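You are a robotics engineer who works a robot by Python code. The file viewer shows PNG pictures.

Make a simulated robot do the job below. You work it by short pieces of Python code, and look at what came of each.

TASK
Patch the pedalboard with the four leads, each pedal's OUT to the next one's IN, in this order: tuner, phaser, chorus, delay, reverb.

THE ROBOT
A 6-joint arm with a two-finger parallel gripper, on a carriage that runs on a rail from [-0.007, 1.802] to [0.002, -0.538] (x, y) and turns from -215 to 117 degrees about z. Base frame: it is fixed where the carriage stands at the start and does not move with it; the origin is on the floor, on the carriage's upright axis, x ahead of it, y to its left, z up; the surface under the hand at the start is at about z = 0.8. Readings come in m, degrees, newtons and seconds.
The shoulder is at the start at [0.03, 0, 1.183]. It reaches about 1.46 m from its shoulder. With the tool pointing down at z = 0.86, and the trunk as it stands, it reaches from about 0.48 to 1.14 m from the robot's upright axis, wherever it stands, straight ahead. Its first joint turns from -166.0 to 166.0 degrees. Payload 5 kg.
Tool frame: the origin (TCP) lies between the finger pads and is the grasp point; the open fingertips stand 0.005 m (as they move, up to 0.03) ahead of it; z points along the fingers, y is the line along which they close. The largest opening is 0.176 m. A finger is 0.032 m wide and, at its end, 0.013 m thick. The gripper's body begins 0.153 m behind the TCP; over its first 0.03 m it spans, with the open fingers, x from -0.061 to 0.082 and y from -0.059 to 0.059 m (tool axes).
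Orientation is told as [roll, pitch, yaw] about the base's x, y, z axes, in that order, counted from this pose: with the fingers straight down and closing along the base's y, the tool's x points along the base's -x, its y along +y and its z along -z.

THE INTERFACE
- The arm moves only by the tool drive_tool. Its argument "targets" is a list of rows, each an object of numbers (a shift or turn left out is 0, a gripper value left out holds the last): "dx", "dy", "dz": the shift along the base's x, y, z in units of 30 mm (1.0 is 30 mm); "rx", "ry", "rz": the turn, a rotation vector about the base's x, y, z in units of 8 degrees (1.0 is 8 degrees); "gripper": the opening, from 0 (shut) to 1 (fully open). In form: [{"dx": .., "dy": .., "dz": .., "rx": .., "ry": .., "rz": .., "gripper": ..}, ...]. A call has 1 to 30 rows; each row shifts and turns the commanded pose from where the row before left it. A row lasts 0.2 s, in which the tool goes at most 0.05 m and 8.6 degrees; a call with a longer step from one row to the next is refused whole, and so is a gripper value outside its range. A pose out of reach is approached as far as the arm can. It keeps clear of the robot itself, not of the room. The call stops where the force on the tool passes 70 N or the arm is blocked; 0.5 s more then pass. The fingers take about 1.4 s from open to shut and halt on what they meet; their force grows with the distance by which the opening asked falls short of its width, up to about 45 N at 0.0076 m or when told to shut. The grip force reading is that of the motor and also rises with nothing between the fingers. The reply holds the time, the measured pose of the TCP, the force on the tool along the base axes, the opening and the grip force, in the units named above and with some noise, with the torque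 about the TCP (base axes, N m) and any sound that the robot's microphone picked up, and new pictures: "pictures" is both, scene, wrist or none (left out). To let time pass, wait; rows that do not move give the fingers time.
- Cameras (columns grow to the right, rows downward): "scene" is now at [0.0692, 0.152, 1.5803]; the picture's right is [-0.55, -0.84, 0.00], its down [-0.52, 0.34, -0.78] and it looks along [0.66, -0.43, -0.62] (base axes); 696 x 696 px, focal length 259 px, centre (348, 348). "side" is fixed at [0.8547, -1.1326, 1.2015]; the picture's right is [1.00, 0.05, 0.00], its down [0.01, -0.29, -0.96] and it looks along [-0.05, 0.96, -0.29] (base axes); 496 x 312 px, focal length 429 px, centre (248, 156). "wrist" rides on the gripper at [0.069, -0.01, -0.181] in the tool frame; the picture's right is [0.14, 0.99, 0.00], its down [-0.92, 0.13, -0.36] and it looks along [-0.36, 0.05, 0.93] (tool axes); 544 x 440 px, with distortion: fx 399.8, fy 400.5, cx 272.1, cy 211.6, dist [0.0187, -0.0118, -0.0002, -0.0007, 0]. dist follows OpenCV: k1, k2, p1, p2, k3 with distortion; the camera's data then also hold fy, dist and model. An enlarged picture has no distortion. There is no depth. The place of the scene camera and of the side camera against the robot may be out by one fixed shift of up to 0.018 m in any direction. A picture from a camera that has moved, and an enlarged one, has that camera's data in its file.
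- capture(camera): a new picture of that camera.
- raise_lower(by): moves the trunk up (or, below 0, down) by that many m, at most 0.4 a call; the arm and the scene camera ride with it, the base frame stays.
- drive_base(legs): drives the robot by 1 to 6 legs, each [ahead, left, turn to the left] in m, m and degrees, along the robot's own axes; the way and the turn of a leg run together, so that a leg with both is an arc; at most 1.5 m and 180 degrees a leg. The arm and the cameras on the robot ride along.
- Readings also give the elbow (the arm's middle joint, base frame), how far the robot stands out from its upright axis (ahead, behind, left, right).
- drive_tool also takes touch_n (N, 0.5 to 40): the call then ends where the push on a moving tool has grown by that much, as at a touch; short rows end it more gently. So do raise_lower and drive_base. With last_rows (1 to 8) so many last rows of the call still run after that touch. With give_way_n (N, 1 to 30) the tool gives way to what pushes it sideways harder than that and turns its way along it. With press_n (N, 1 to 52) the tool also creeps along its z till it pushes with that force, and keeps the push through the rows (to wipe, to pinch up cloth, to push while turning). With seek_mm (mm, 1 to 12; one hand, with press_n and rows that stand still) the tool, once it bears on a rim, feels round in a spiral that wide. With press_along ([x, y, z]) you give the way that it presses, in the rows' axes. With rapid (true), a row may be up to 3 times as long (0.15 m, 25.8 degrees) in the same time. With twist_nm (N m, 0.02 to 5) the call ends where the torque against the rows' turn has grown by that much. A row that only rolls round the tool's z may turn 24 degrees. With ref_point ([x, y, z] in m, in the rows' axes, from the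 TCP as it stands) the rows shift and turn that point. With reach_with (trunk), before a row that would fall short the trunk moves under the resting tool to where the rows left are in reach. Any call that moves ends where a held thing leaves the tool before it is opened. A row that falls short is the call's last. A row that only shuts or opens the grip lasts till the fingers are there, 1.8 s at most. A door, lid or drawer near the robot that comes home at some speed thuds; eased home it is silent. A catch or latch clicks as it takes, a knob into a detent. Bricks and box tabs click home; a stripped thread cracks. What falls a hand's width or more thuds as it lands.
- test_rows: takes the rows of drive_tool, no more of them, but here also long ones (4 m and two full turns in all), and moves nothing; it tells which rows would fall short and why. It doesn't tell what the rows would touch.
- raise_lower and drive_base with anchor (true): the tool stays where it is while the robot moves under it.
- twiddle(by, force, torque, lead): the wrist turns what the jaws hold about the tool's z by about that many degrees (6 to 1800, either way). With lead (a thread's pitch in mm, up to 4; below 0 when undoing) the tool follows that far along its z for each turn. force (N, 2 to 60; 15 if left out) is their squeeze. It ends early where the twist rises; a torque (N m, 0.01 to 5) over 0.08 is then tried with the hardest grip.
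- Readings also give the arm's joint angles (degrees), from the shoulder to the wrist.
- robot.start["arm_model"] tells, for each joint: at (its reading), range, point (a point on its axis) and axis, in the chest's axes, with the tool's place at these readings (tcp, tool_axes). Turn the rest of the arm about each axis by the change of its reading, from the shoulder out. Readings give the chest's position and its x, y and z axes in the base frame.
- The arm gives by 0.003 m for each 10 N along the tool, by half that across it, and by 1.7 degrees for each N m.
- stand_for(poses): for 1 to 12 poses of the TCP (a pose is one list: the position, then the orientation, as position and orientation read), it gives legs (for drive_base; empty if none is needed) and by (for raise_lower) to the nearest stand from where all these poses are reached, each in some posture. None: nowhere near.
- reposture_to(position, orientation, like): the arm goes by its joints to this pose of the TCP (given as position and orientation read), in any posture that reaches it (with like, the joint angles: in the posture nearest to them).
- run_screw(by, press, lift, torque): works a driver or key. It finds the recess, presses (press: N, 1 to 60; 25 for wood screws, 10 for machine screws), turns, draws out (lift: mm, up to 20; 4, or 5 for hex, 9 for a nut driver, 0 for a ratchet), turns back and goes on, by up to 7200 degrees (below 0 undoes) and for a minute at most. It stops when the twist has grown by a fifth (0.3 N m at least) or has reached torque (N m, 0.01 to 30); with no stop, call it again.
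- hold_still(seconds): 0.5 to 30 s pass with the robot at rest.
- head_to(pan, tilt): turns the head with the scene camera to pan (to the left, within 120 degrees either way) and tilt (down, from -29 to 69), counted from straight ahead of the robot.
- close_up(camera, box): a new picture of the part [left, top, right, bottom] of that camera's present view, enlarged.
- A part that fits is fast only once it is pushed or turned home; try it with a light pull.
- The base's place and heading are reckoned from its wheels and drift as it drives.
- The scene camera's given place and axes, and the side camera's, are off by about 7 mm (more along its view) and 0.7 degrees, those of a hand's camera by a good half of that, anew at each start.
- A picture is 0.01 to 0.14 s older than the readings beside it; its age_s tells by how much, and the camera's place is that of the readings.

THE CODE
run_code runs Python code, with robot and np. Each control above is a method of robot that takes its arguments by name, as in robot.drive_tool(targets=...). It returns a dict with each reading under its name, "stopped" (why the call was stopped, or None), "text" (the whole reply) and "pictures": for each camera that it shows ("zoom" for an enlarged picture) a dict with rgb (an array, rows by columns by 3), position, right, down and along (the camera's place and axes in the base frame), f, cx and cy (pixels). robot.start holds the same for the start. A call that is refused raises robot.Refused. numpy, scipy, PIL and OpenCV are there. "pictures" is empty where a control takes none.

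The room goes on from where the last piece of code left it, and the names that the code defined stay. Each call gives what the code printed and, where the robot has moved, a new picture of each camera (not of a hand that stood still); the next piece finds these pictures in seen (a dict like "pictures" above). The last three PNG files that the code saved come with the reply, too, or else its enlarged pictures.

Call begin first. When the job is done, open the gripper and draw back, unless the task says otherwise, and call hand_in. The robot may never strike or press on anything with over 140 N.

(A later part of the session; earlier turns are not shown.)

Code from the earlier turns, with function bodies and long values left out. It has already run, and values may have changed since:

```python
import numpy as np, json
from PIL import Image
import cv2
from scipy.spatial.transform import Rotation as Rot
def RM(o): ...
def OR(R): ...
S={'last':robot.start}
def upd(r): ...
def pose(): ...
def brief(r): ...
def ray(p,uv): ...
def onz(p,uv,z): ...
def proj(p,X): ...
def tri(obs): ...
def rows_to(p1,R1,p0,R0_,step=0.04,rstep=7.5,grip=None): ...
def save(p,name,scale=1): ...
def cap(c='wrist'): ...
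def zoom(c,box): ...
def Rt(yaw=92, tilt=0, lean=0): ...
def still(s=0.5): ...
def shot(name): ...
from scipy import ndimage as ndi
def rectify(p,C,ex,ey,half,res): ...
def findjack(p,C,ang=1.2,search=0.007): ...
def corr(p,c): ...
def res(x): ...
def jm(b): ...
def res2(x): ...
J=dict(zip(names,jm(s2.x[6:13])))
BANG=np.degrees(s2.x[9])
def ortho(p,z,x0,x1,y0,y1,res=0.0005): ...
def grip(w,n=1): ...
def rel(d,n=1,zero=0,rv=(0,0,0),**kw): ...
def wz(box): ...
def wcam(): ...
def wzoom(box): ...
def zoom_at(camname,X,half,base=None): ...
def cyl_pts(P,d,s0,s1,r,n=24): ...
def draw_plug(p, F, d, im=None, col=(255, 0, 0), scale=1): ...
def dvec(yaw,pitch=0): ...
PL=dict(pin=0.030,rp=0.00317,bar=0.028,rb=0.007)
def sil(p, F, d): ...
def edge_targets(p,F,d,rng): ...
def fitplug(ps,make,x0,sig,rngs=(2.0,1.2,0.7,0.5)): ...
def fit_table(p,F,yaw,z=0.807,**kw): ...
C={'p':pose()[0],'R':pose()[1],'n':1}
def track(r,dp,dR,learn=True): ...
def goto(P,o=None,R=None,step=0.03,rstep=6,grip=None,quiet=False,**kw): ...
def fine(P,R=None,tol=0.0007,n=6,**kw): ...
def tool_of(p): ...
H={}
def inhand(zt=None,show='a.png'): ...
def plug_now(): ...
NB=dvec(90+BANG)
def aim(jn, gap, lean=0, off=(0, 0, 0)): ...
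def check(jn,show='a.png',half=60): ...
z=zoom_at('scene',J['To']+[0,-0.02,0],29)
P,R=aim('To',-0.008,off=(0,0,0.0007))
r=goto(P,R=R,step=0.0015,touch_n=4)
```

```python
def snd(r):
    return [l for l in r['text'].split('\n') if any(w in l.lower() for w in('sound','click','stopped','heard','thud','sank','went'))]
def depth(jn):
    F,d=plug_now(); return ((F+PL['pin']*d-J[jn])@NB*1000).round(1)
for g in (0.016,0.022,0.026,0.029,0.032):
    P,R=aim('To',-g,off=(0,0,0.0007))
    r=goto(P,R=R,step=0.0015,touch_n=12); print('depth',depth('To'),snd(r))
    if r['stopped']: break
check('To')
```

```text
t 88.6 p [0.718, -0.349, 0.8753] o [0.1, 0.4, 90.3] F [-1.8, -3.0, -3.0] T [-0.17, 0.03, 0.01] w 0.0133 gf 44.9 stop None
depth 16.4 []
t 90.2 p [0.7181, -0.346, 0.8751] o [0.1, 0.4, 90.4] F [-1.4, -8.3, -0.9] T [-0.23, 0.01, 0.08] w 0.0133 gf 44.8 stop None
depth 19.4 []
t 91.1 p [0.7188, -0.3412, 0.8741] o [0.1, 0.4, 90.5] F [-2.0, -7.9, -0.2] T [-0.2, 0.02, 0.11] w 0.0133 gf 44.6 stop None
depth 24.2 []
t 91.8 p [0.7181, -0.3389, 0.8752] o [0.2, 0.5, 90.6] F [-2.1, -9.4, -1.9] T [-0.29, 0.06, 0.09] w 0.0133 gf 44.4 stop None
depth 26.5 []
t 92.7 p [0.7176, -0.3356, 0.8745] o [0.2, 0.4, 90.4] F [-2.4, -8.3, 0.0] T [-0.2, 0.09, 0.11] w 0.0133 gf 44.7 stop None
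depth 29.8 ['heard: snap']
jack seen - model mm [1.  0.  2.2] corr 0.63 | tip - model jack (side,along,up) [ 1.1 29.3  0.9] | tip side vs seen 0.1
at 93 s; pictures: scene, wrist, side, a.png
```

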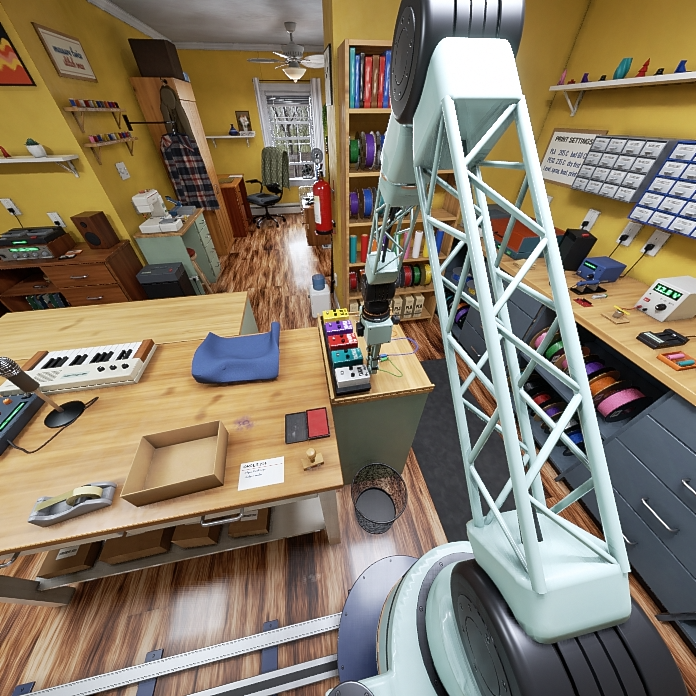

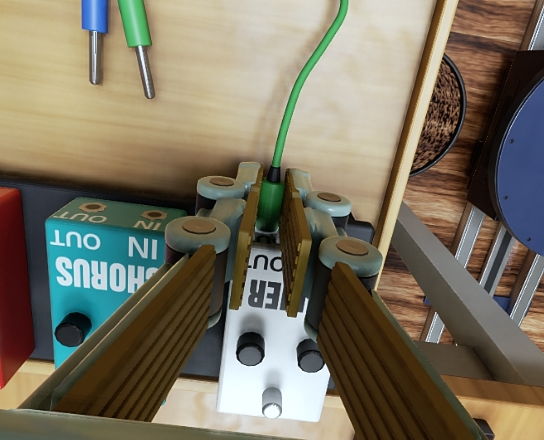

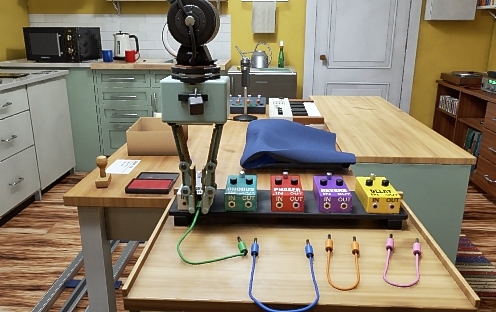

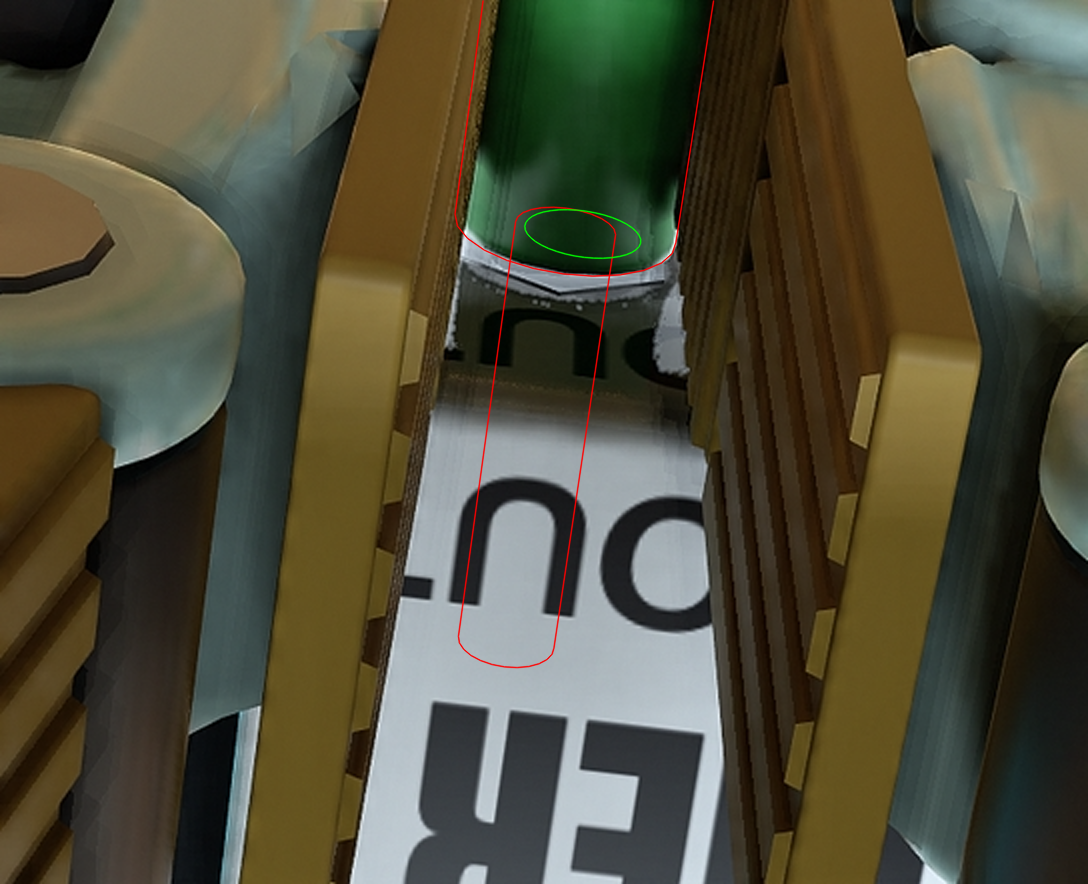

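```python
for g in (0.0335,0.035):
    P,R=aim('To',-g,off=(0,0,0.0007))
    r=goto(P,R=R,step=0.001,touch_n=10); print('depth',depth('To'),snd(r))
    if r['stopped']: break
r=goto(C['p']-NB*0.003,step=0.001); print('depth',depth('To'),snd(r))
r=grip(0.026,1)
p,_=pose()
goto(C['p']+[0,-0.003,0.03],step=0.01)
goto([0.76,-0.42,0.93],R=Rt(95))
z=zoom_at('scene',J['To']+[0,-0.02,0],29); save(z,'c.png')
z=zoom_at('side',np.array([0.78,-0.40,0.83]),75); save(z,'b.png',2)
```

```text
t 93.3 p [0.7186, -0.3347, 0.8753] o [0.3, 0.5, 90.5] F [-4.1, -11.6, 0.5] T [-0.26, 0.07, 0.15] w 0.0133 gf 44.7 stop None
depth 30.7 []
t 93.9 p [0.7185, -0.3346, 0.8753] o [0.1, 0.5, 90.5] F [-2.3, -14.5, -2.7] T [-0.33, 0.0, 0.17] w 0.0133 gf 44.1 stop None
depth 30.8 []
t 94.9 p [0.7184, -0.3346, 0.8753] o [0.0, 0.4, 90.4] F [-0.6, -8.2, -3.8] T [-0.21, 0.04, 0.09] w 0.0133 gf 44.2 stop None
depth 30.8 []
t 96.1 p [0.7195, -0.335, 0.8741] o [0.3, 0.4, 90.5] F [-0.8, 0.1, 0.3] T [0.01, 0.01, -0.01] w 0.026 gf 0.0 stop None
t 97.4 p [0.7192, -0.3383, 0.9064] o [0.0, -0.1, 90.4] F [0.6, 0.1, -0.8] T [-0.02, -0.01, 0.03] w 0.026 gf 0.1 stop None
t 98.6 p [0.7589, -0.4213, 0.9285] o [0.0, -0.4, 94.8] F [0.6, -0.9, -0.1] T [-0.04, 0.01, -0.02] w 0.026 gf 0.1 stop None
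at 99 s; pictures: scene, wrist, side, c.png, b.png
```

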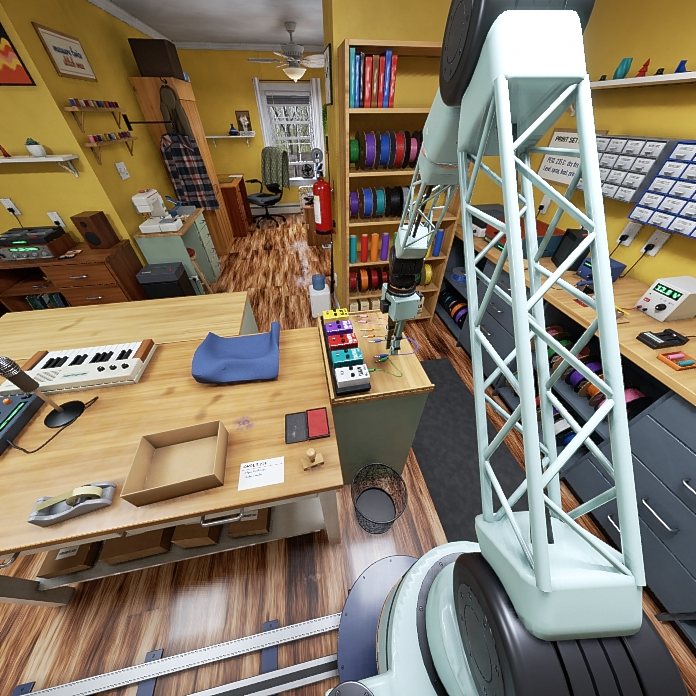

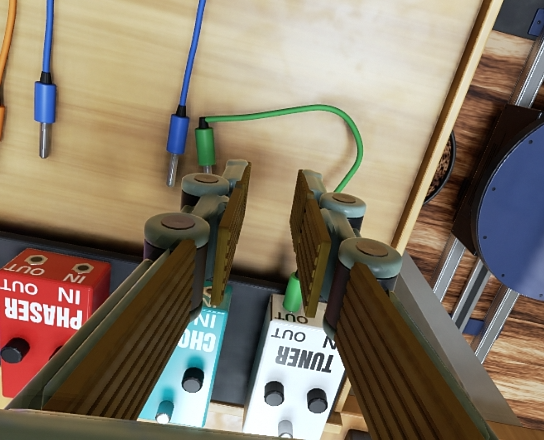

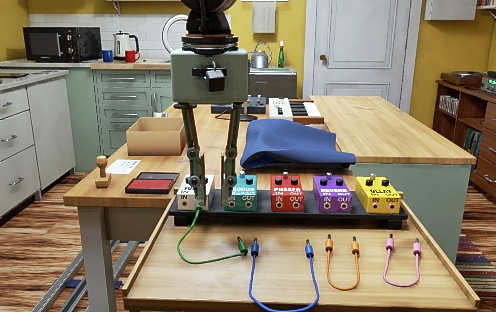

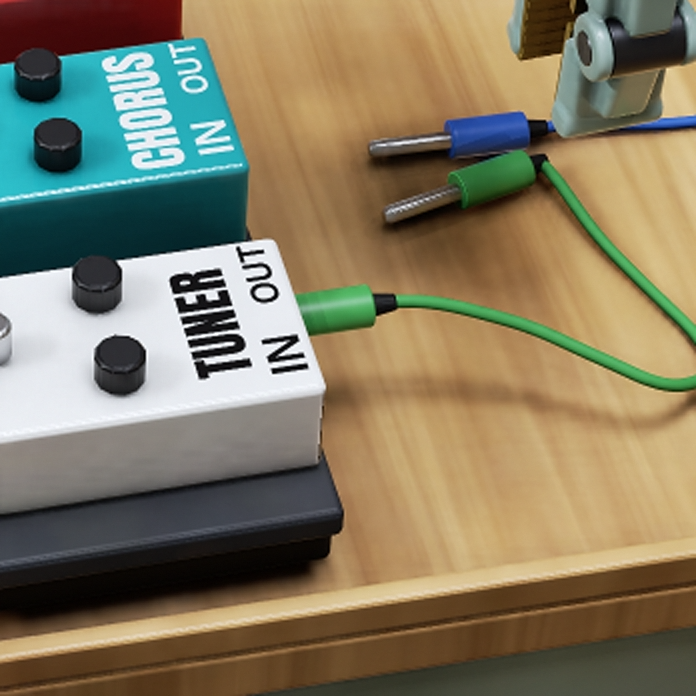

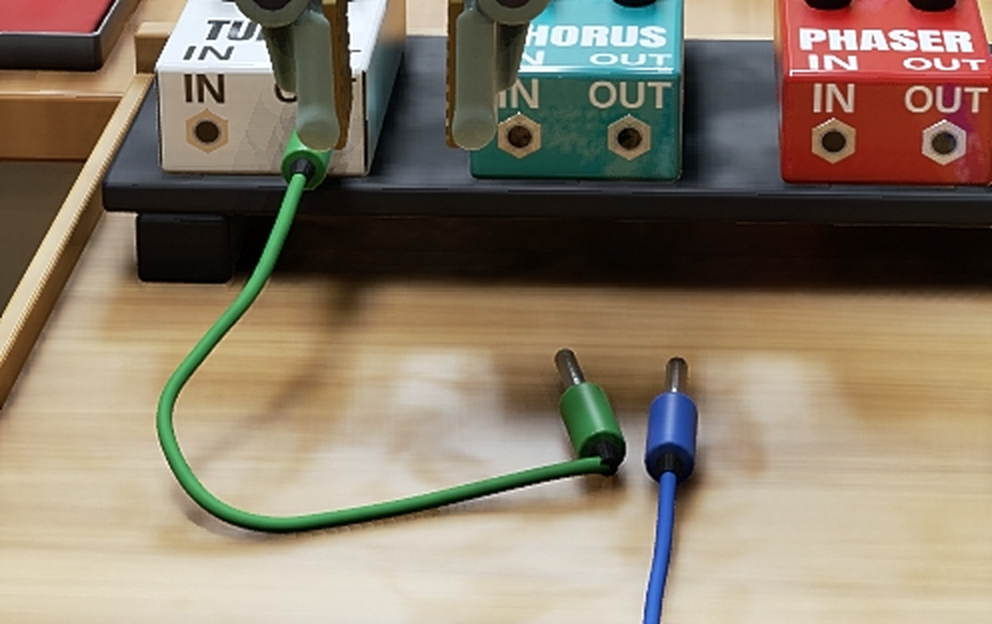

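```python
def topview(x,y,name='a.png',box=(0.62,1.18,-0.60,-0.28),z=0.807,h=1.0,res=0.0005,move=True):
    if move:
        goto([C['p'][0],C['p'][1],max(C['p'][2],0.94)],quiet=True)
        goto([x,y,h],R=Rt(91.2),grip=0.8,quiet=True); still(1.0)
    w=wcam(); im=ortho(w,z,*box,res=res).copy()
    for gx in np.arange(np.ceil(box[0]/0.05)*0.05,box[1],0.05):
        u=int((gx-box[0])/res); cv2.line(im,(u,0),(u,8),(255,255,255),1); cv2.putText(im,f'{gx:.2f}',(u-18,22),0,0.45,(255,255,255),1)
        for gy in np.arange(np.ceil(box[2]/0.05)*0.05,box[3],0.05):
            v=int((box[3]-gy)/res); cv2.drawMarker(im,(u,v),(0,0,0),0,7,1)
    for gy in np.arange(np.ceil(box[2]/0.05)*0.05,box[3],0.05):
        v=int((box[3]-gy)/res); cv2.putText(im,f'{gy:.2f}',(2,v+4),0,0.45,(255,255,255),1)
    Image.fromarray(im).save(name); S['top']=(box,res); return w
def T2W(u,v,z=0.807):
    box,res=S['top']; return np.array([box[0]+u*res,box[3]-v*res,z])
w=topview(0.86,-0.49,box=(0.64,1.10,-0.62,-0.29),res=0.0004)
```

```text
at 102 s; pictures: scene, wrist, side, a.png
```

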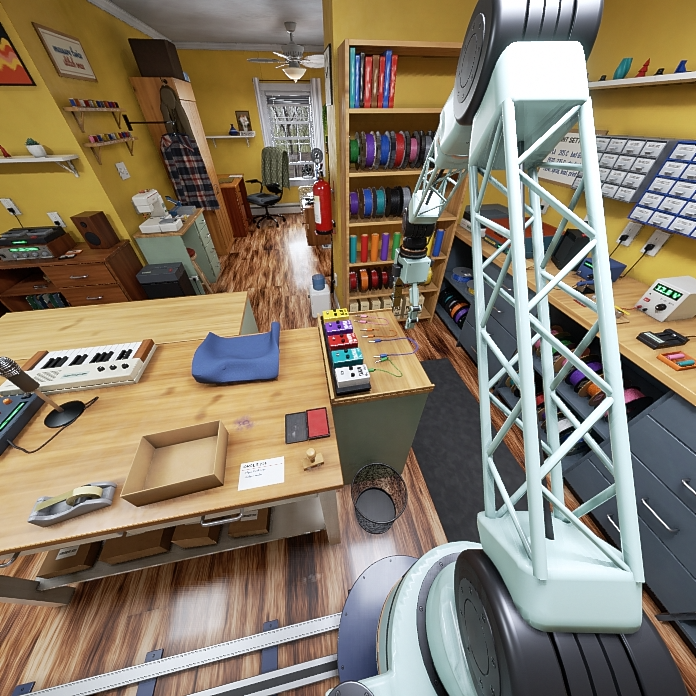

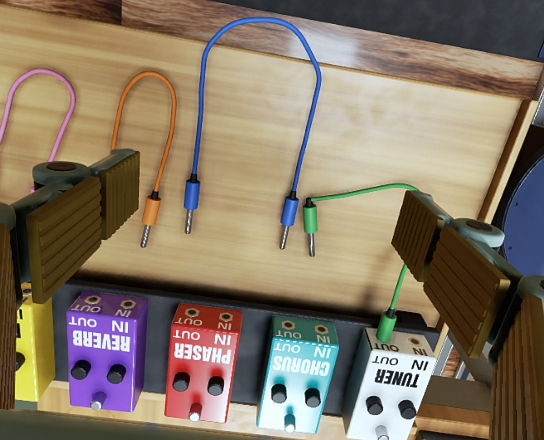

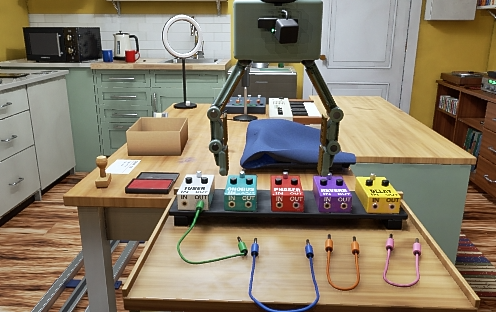

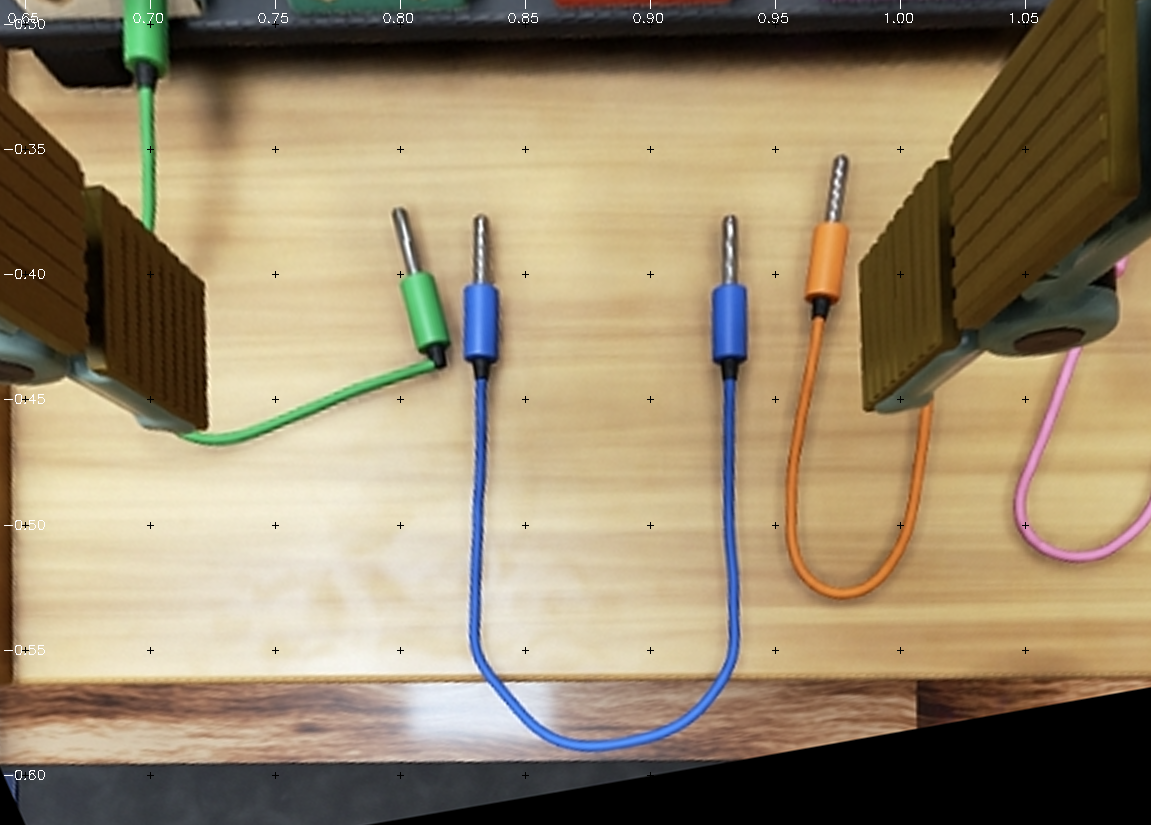

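```python
goto([0.832,-0.464,0.93],R=Rt(90),grip=0.018/0.176); grip(0.018)
goto([0.832,-0.464,0.845])
r=goto([0.832,-0.464,0.8283],step=0.003,touch_n=4)
r=grip(0.0,1)
w=wcam(); save(w,'b.png',2)
goto(C['p']+[0,0,0.002],step=0.002)
goto(C['p']+[0.0,-0.03,0],step=0.005)
z=zoom_at('side',np.array([0.87,-0.48,0.81]),75); save(z,'a.png',2)
```

```text
t 103.1 p [0.8327, -0.4639, 0.9294] o [-0.1, 0.2, 90.1] F [-0.2, 0.4, 0.0] T [0.01, 0.02, 0.0] w 0.0182 gf 0.1 stop None
t 103.5 p [0.8326, -0.4638, 0.9294] o [-0.1, 0.2, 90.1] F [-0.2, -0.7, 0.1] T [0.0, -0.02, 0.03] w 0.0182 gf 0.0 stop None
t 104.6 p [0.8322, -0.4602, 0.8439] o [0.1, 0.2, 90.1] F [0.2, -0.4, 1.2] T [-0.01, -0.05, 0.0] w 0.0182 gf 0.1 stop None
t 106.3 p [0.8312, -0.464, 0.8276] o [-0.2, 0.2, 90.1] F [-0.1, -0.6, -0.4] T [0.03, 0.02, -0.01] w 0.0182 gf 0.0 stop None
t 107.4 p [0.8309, -0.4637, 0.8294] o [-0.2, 0.2, 90.1] F [0.6, -0.2, 2.0] T [0.01, -0.03, 0.0] w 0.0028 gf 44.3 stop None
t 108.1 p [0.8322, -0.4632, 0.8317] o [-0.2, 0.2, 90.1] F [0.0, -0.3, 0.0] T [0.03, 0.01, -0.02] w 0.0028 gf 44.1 stop None
t 109.9 p [0.8301, -0.495, 0.8308] o [-0.2, 0.2, 90.1] F [-0.6, 0.6, 0.1] T [0.03, -0.03, 0.02] w 0.0028 gf 44.7 stop None
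at 110 s; pictures: scene, wrist, side, b.png, a.png
```

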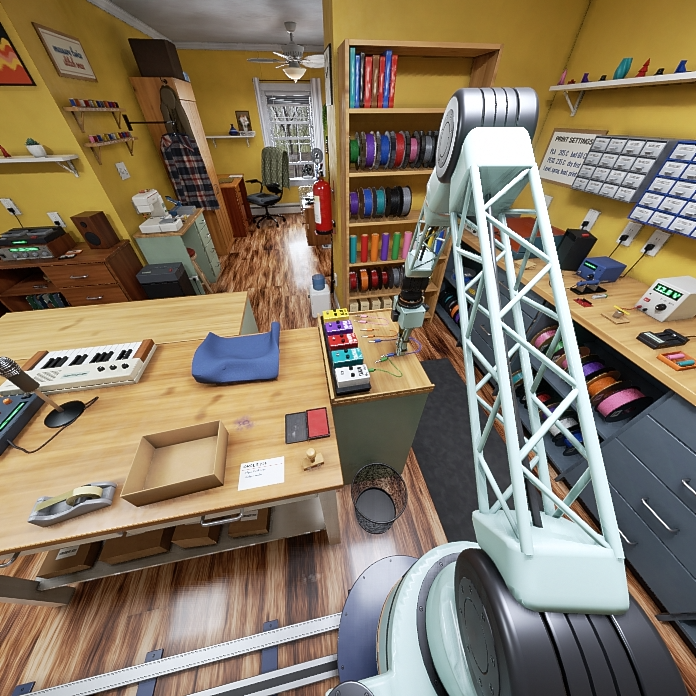

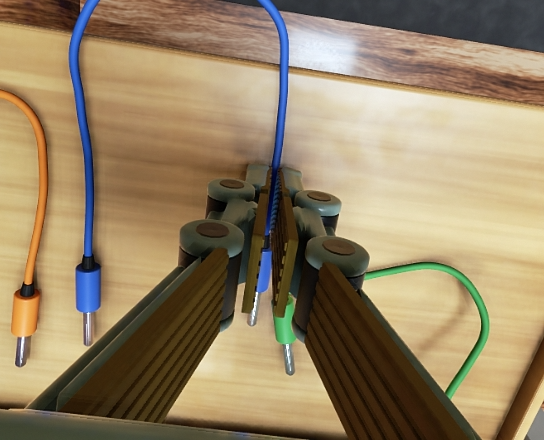

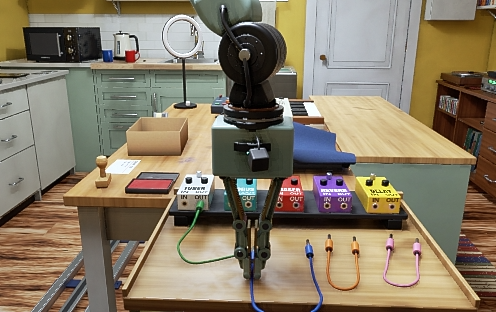

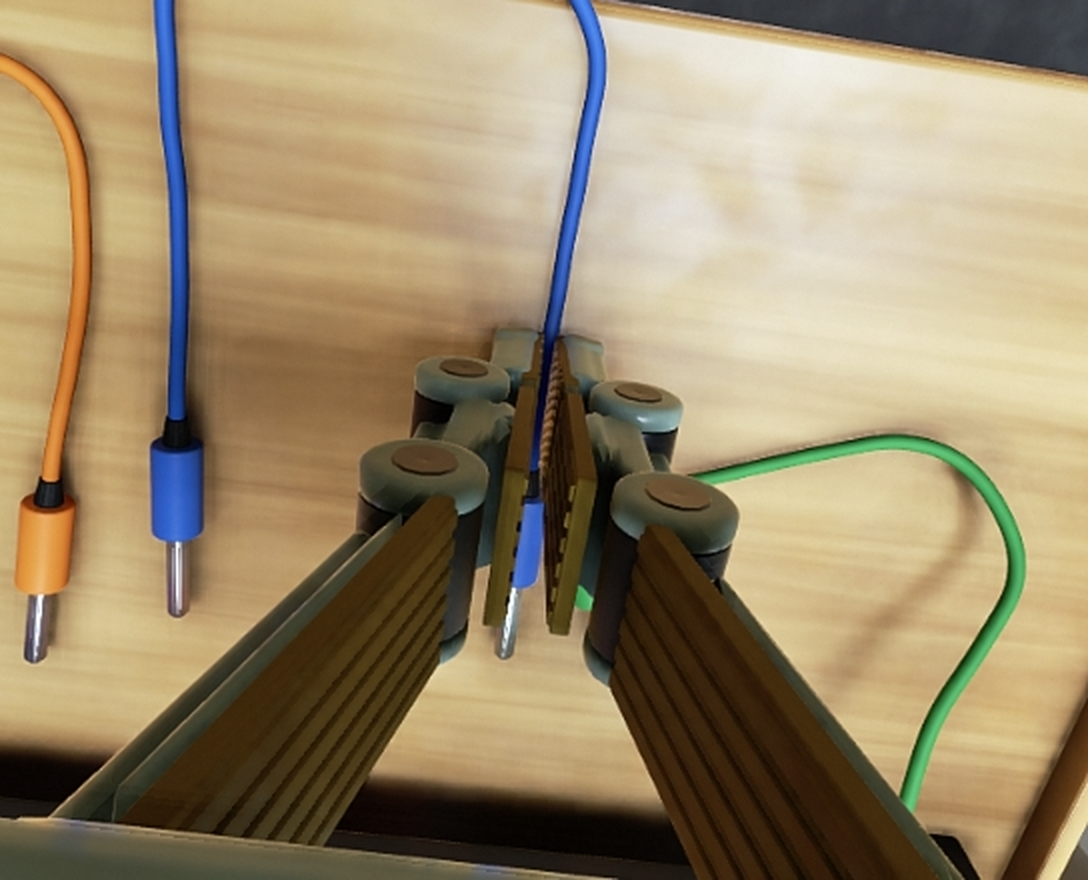

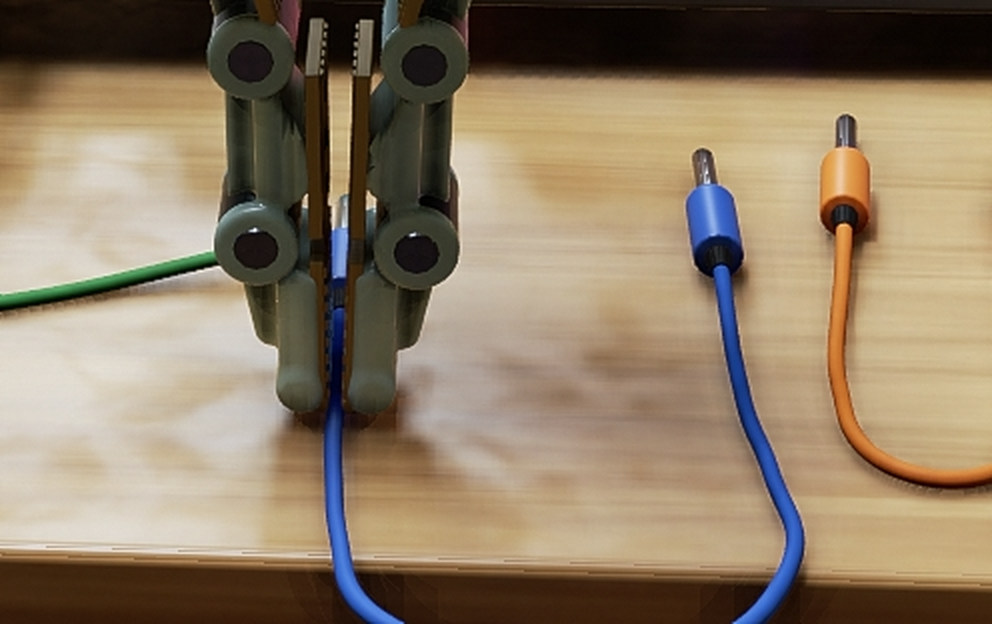

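```python
goto([0.838,-0.521,0.8305],step=0.005)
goto([0.838,-0.521,0.829],step=0.002,touch_n=4)
grip(0.02,1)
goto(C['p']+[0,0,0.04],step=0.01)
w=topview(0.86,-0.50,box=(0.64,1.10,-0.66,-0.29),res=0.0004)
```

```text
t 111.6 p [0.8382, -0.5236, 0.8334] o [-0.2, 0.2, 90.1] F [-0.4, 0.3, -0.6] T [0.03, -0.01, 0.03] w 0.0028 gf 44.1 stop None
t 112.3 p [0.838, -0.5211, 0.83] o [-0.1, 0.2, 90.1] F [0.6, -0.6, 0.8] T [0.03, 0.01, 0.0] w 0.0028 gf 45.1 stop None
t 113.1 p [0.8382, -0.521, 0.8302] o [-0.2, 0.2, 90.1] F [0.3, 0.5, 0.1] T [0.01, -0.02, 0.01] w 0.0196 gf 0.1 stop None
t 115.0 p [0.8375, -0.5225, 0.8684] o [-0.2, 0.2, 90.1] F [0.4, -0.4, 0.5] T [0.02, 0.0, 0.01] w 0.0196 gf 0.2 stop None
at 118 s; pictures: scene, wrist, side, a.png
```

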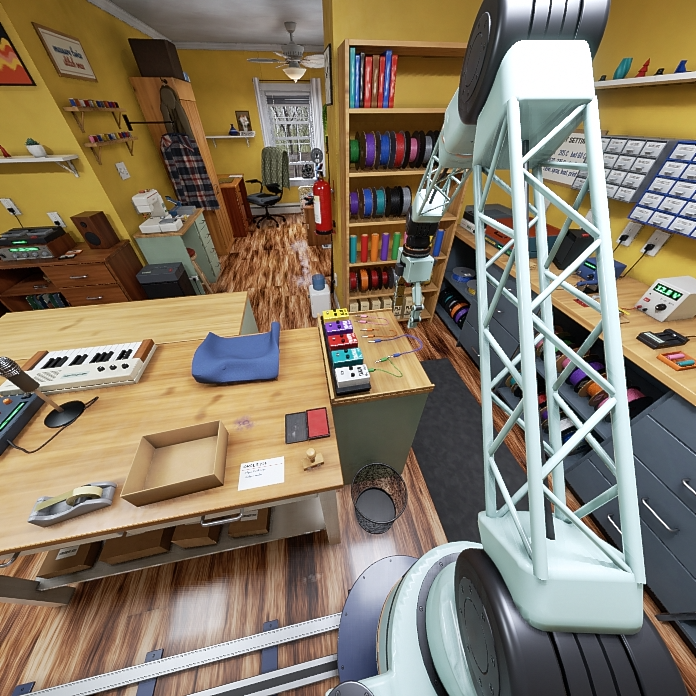

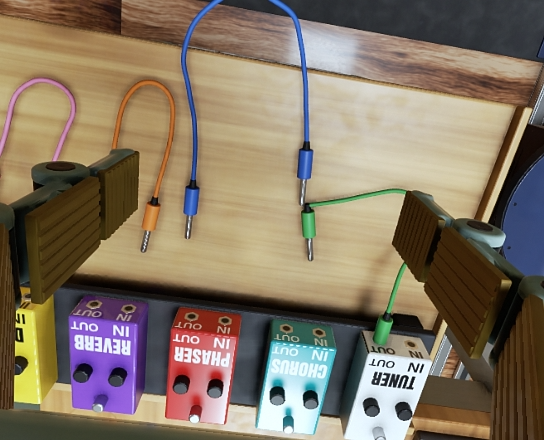

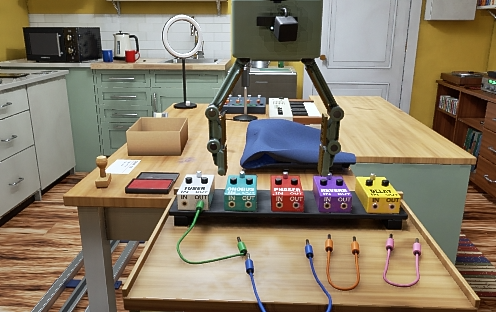

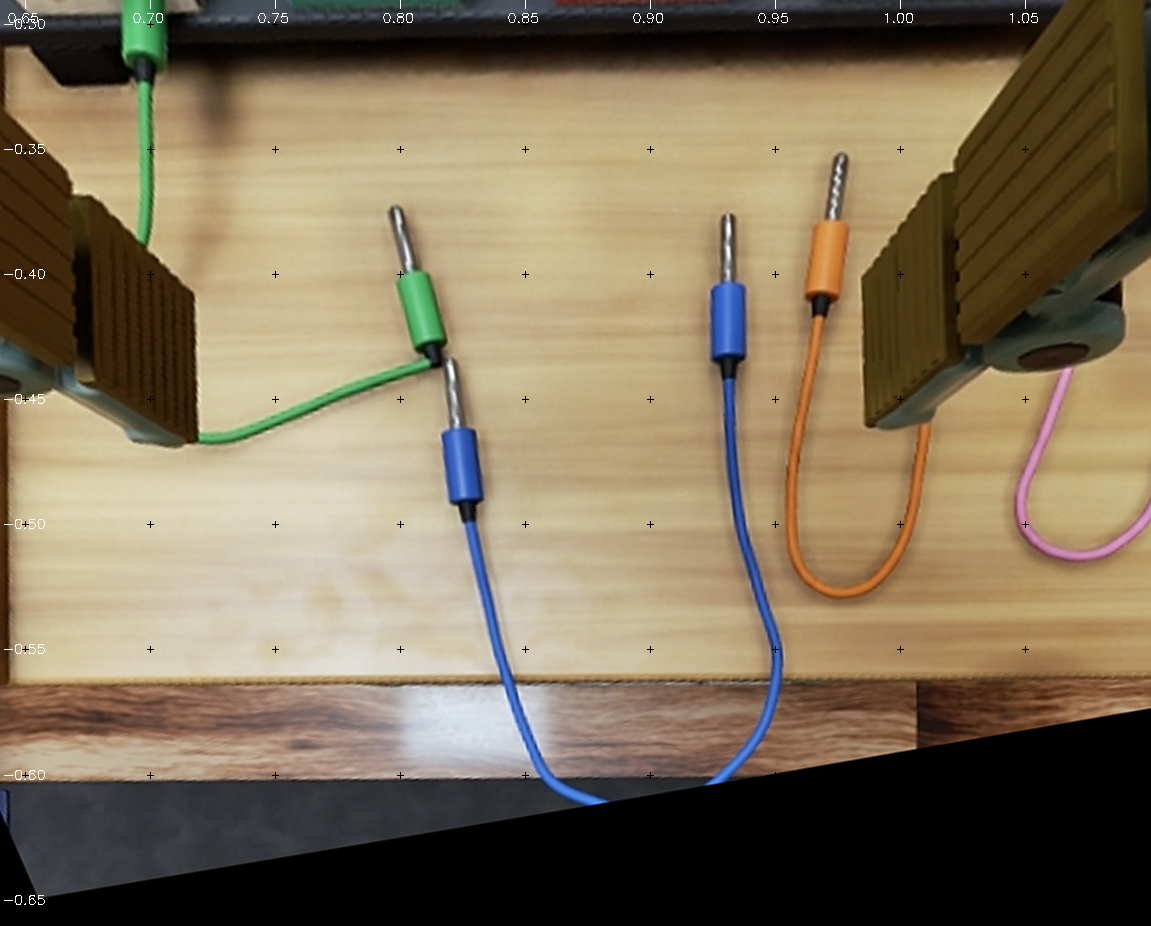

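```python
def from_top(tip,back):
    a=T2W(*tip); b=T2W(*back); d=(a-b)/np.linalg.norm(a-b)
    return a-0.0295*d,np.degrees(np.arctan2(d[1],d[0]))
def hover(F,yaw,op=0.030,back=0.019,lean=0,zh=0.868,show='a.png',z0=0.807):
    G=F-back*dvec(yaw)
    if C['p'][2]<0.915: goto([C['p'][0],C['p'][1],0.92],quiet=True)
    goto([G[0],G[1],0.92],R=Rt(yaw,0,lean),grip=op/0.176,quiet=True); grip(op)
    goto([G[0],G[1],zh],quiet=True,step=0.02); still()
    z=zoom_at('wrist',F,70); F,yaw=fit_table(z,F,yaw,z=z0,rngs=(3,2,1.2,0.7,0.5))
    if show: Image.fromarray(draw_plug(z,F,dvec(yaw),scale=2)).save(show)
    return F,yaw
def descend(F,yaw,back=0.019,lean=0,zg=0.829):
    R=Rt(yaw,0,lean); G=F-back*dvec(yaw); G=G-R[:,2]*(zg-0.807); G[2]=zg
    goto(G+[0,0,0.02],R=R,quiet=True,step=0.01)
    r=goto(G,R=R,step=0.003,touch_n=4)
    z=zoom_at('wrist',F,70); p,R=tool_of(z)
    try:
        F2,y2=fit_table(z,F,yaw); print('F in tool mm',((F2-p)@R*1000).round(1),'cam z',p[2].round(4))
    except Exception as e: print(e)
    return r
F,yaw=from_top((450,358),(466,500)); print(F,yaw)
F,yaw=hover(F,yaw)
descend(F,yaw)
```

```text
[ 0.82330304 -0.4625145   0.807     ] 96.42874774882982
t 120.2 p [0.8263, -0.479, 0.9222] o [0.1, 0.1, 96.6] F [1.6, -0.1, 0.0] T [-0.05, -0.01, -0.02] w 0.0304 gf 0.1 stop None
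fit [ 0.8224 -0.4627 96.857 ] err mm 0.033
t 124.5 p [0.8237, -0.4799, 0.8302] o [0.1, 0.1, 96.6] F [-0.8, -0.6, 1.3] T [0.06, 0.04, 0.0] w 0.0301 gf 0.0 stop None
fit [ 0.8223 -0.4627 96.836 ] err mm 0.053
F in tool mm [-16.5  -0.7  21.8] cam z 0.8289
at 125 s; pictures: scene, wrist, side, a.png
```

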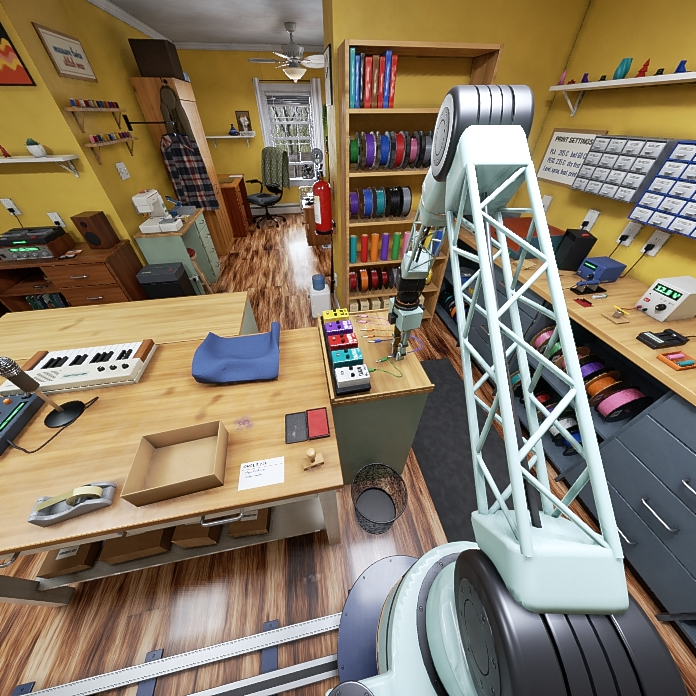

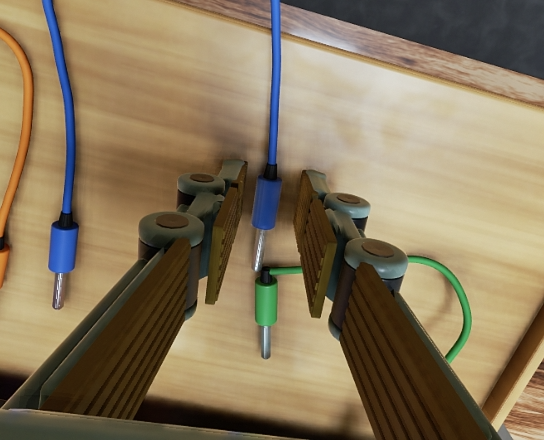

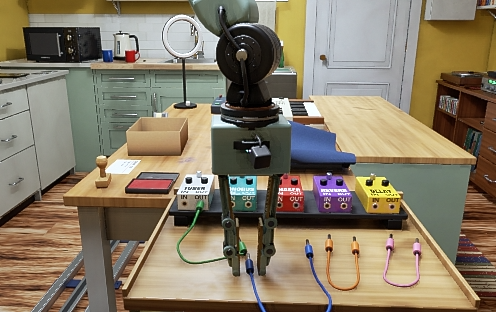

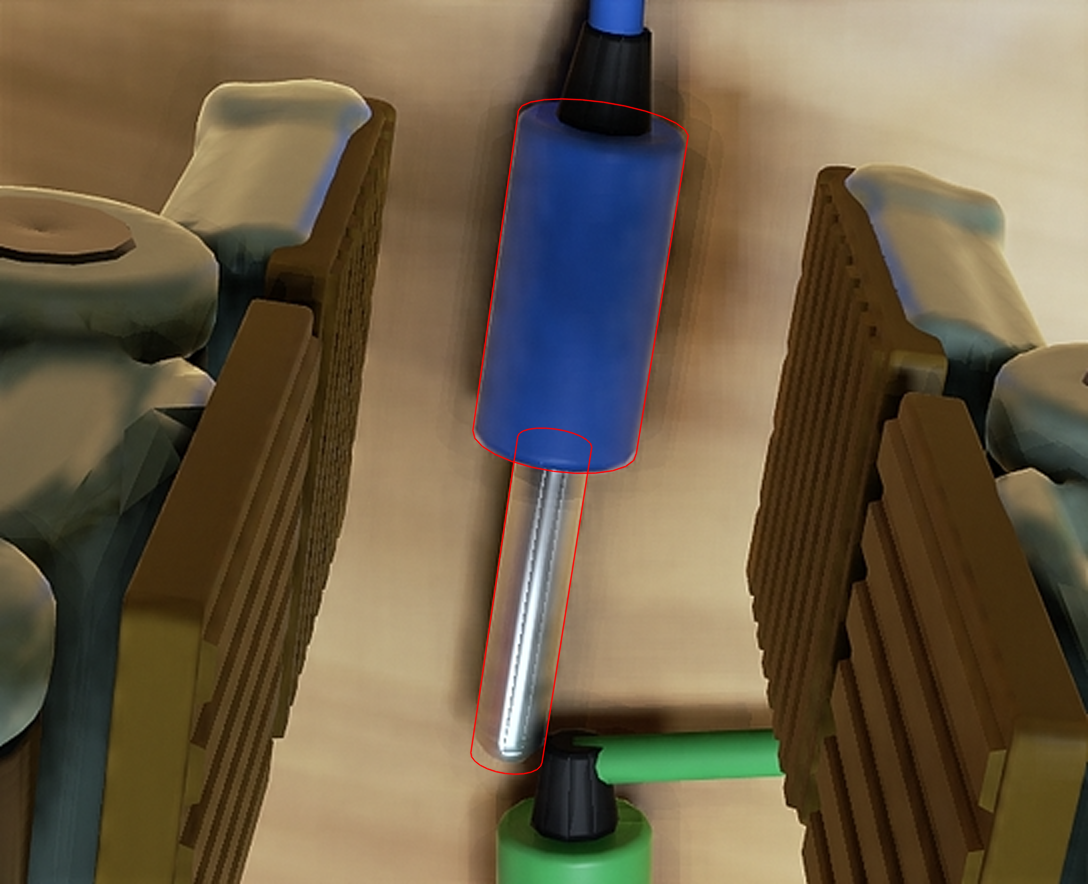

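```python
grip(0.0,1)
goto(C['p']+[0.001,0,0.002],step=0.002)
goto([0.832,-0.493,0.831],R=Rt(104),step=0.004,rstep=2)
goto([0.832,-0.493,0.8293],step=0.002,touch_n=4)
grip(0.019,2); grip(0.03,2)
goto(C['p']+[0,0,0.04],step=0.01)
F,yaw=from_top((395,206),(430,346)); print(F,yaw)
F,yaw=hover(F,yaw,op=0.028)
```

```text
t 125.5 p [0.8237, -0.4798, 0.8303] o [0.0, 0.0, 97.0] F [-0.5, 0.1, -0.7] T [0.0, 0.06, 0.01] w 0.0136 gf 44.4 stop None
t 126.3 p [0.8269, -0.4809, 0.8317] o [0.0, 0.0, 97.0] F [-0.1, -0.4, -0.2] T [0.0, 0.02, -0.01] w 0.0136 gf 44.4 stop None
t 127.5 p [0.8315, -0.4916, 0.8302] o [0.1, -0.2, 103.8] F [0.2, 0.4, -0.1] T [0.06, 0.01, 0.03] w 0.0136 gf 44.8 stop None
t 128.3 p [0.8315, -0.4933, 0.8295] o [0.1, -0.1, 103.8] F [0.2, -0.1, -0.5] T [-0.02, -0.01, -0.01] w 0.0136 gf 44.4 stop None
t 129.4 p [0.8313, -0.4928, 0.8298] o [0.1, -0.1, 103.8] F [0.2, -0.4, -0.2] T [0.02, 0.0, 0.01] w 0.019 gf 0.0 stop None
t 130.4 p [0.8312, -0.4928, 0.8298] o [0.1, -0.1, 103.8] F [0.3, 0.0, -0.4] T [-0.02, 0.02, -0.01] w 0.0302 gf 0.1 stop None
t 131.8 p [0.832, -0.494, 0.8701] o [-0.1, 0.0, 103.9] F [-0.5, 0.0, -0.5] T [0.02, -0.07, 0.0] w 0.0302 gf 0.0 stop None
[ 0.8051548 -0.4010192  0.807    ] 104.03624346792648
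t 134.2 p [0.8089, -0.4188, 0.9202] o [0.1, 0.0, 104.1] F [0.4, -0.2, 0.2] T [0.04, -0.02, -0.02] w 0.0286 gf 0.0 stop None
fit [  0.8055  -0.3985 102.2949] err mm 0.162
at 136 s; pictures: scene, wrist, side, a.png
```

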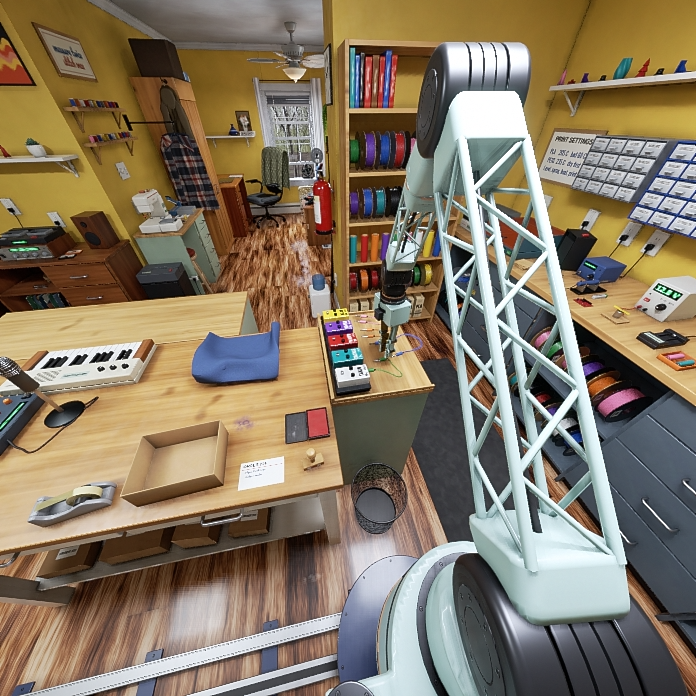

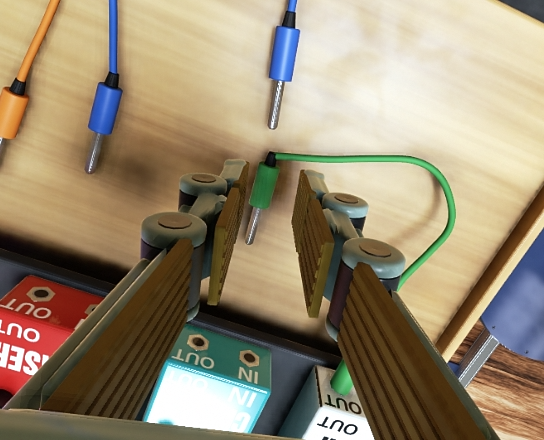

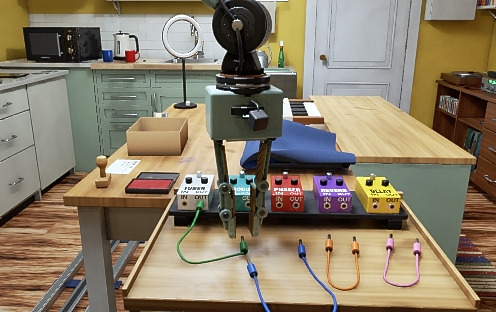

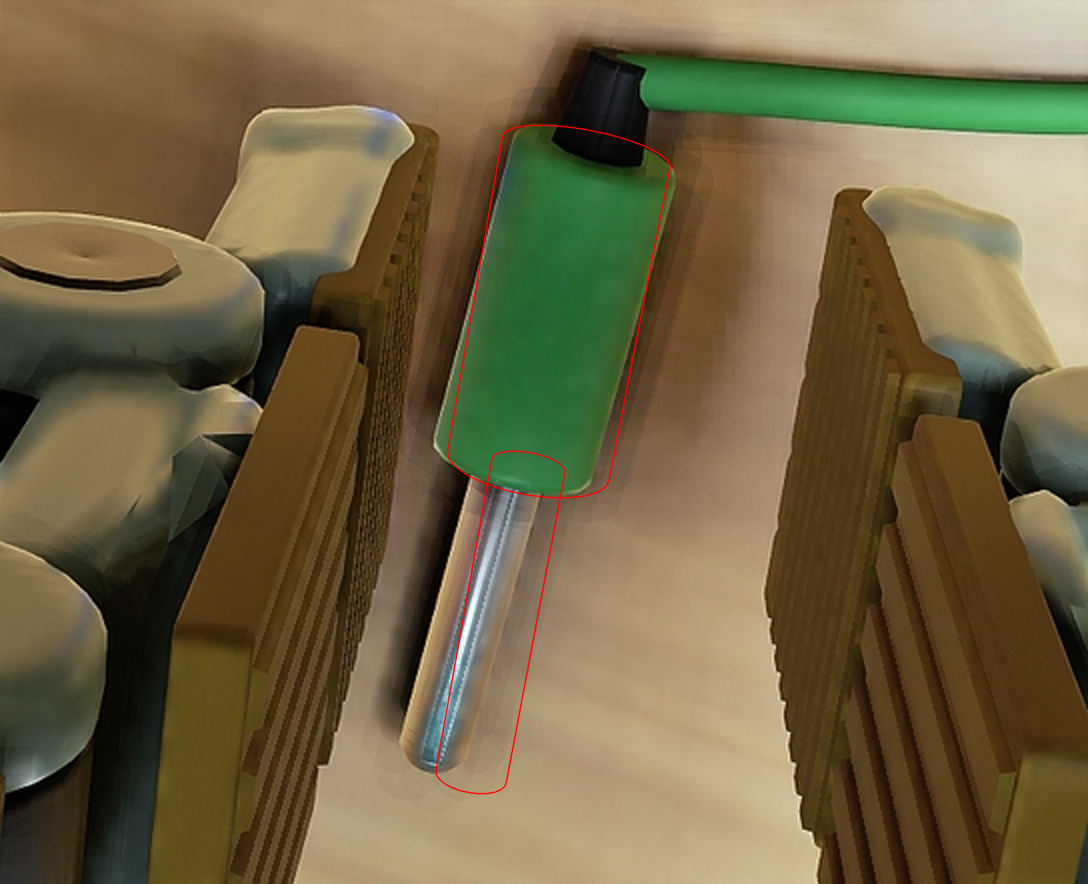

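```python
def fit_multi(p,F,yaw,z=0.807,pitch=0):
    best=None
    for dy in (-8,-4,0,4,8):
        for ds in (-0.002,0,0.002):
            F0=F+ds*dvec(yaw-90)
            mk=lambda x:(np.array([x[0],x[1],z]),dvec(x[2],pitch))
            x,e=fitplug([p],mk,[F0[0],F0[1],yaw+dy],np.array([0.005,0.005,10]),rngs=(2.5,1.5,0.8,0.5))
            sc=edge_score(p,*mk(x))
            if best is None or sc>best[0]: best=(sc,x,e)
    sc,x,e=best; print('fit',x.round(4),'err',round(e,3),'score',round(sc,2)); return np.array([x[0],x[1],z]),x[2]
def edge_score(p,F,d):
    X,N=sil(p,F,d); im=cv2.GaussianBlur(cv2.cvtColor(p['rgb'],cv2.COLOR_RGB2LAB).astype(np.float32),(0,0),0.8)
    a=proj(p,X+N*0.0004)-.5; b=proj(p,X-N*0.0004)-.5
    f=lambda P:np.stack([ndi.map_coordinates(im[...,k],[P[:,1],P[:,0]],order=1,mode='nearest') for k in range(3)],-1)
    return np.mean(np.sqrt(np.linalg.norm(f(a)-f(b),axis=1)))
def fit_pitch(zc,F,yaw,show=None,pitch0=0):
    best=None
    for du in np.arange(-0.004,0.0041,0.002):
      for dv in np.arange(-0.004,0.0041,0.002):
        o=S.get('scoff',np.array([0,0.]))
        mk=lambda x:(F+x[0]*zc['right']+x[1]*zc['down'],dvec(yaw,x[2]))
        x,e=fitplug([zc],mk,[o[0]+du,o[1]+dv,pitch0],np.array([0.01,0.01,15]),rngs=(3,2,1.2,0.8))
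        sc=edge_score(zc,*mk(x))
        if best is None or sc>best[0]: best=(sc,x,e)
    sc,x,e=best; print('scene fit',x.round(4),round(e,3),round(sc,2))
    if show: Image.fromarray(draw_plug(zc,*mk(x),scale=1.5)).save(show)
    return x
z=zoom_at('wrist',F,70); F,yaw=fit_multi(z,F,98)
Image.fromarray(draw_plug(z,F,dvec(yaw),scale=2)).save('a.png')
goto(C['p']+[0.03,-0.03,0.05])
S['scoff']=np.array([0.0005,-0.011])
zc=zoom_at('scene',F,29); x=fit_pitch(zc,F,yaw,'b.png')
zs=zoom_at('side',F,41); save(zs,'c.png',2)
```

```text
fit [ 0.807  -0.3983 97.6345] err 0.031 score 7.2
t 136.8 p [0.839, -0.4513, 0.9167] o [0.3, -0.1, 104.0] F [-0.1, 0.0, 0.4] T [0.02, 0.0, 0.02] w 0.0286 gf 0.1 stop None
scene fit [ 0.0015 -0.0125 -0.0417] 0.087 5.47
at 137 s; pictures: scene, wrist, side, a.png, b.png, c.png
```

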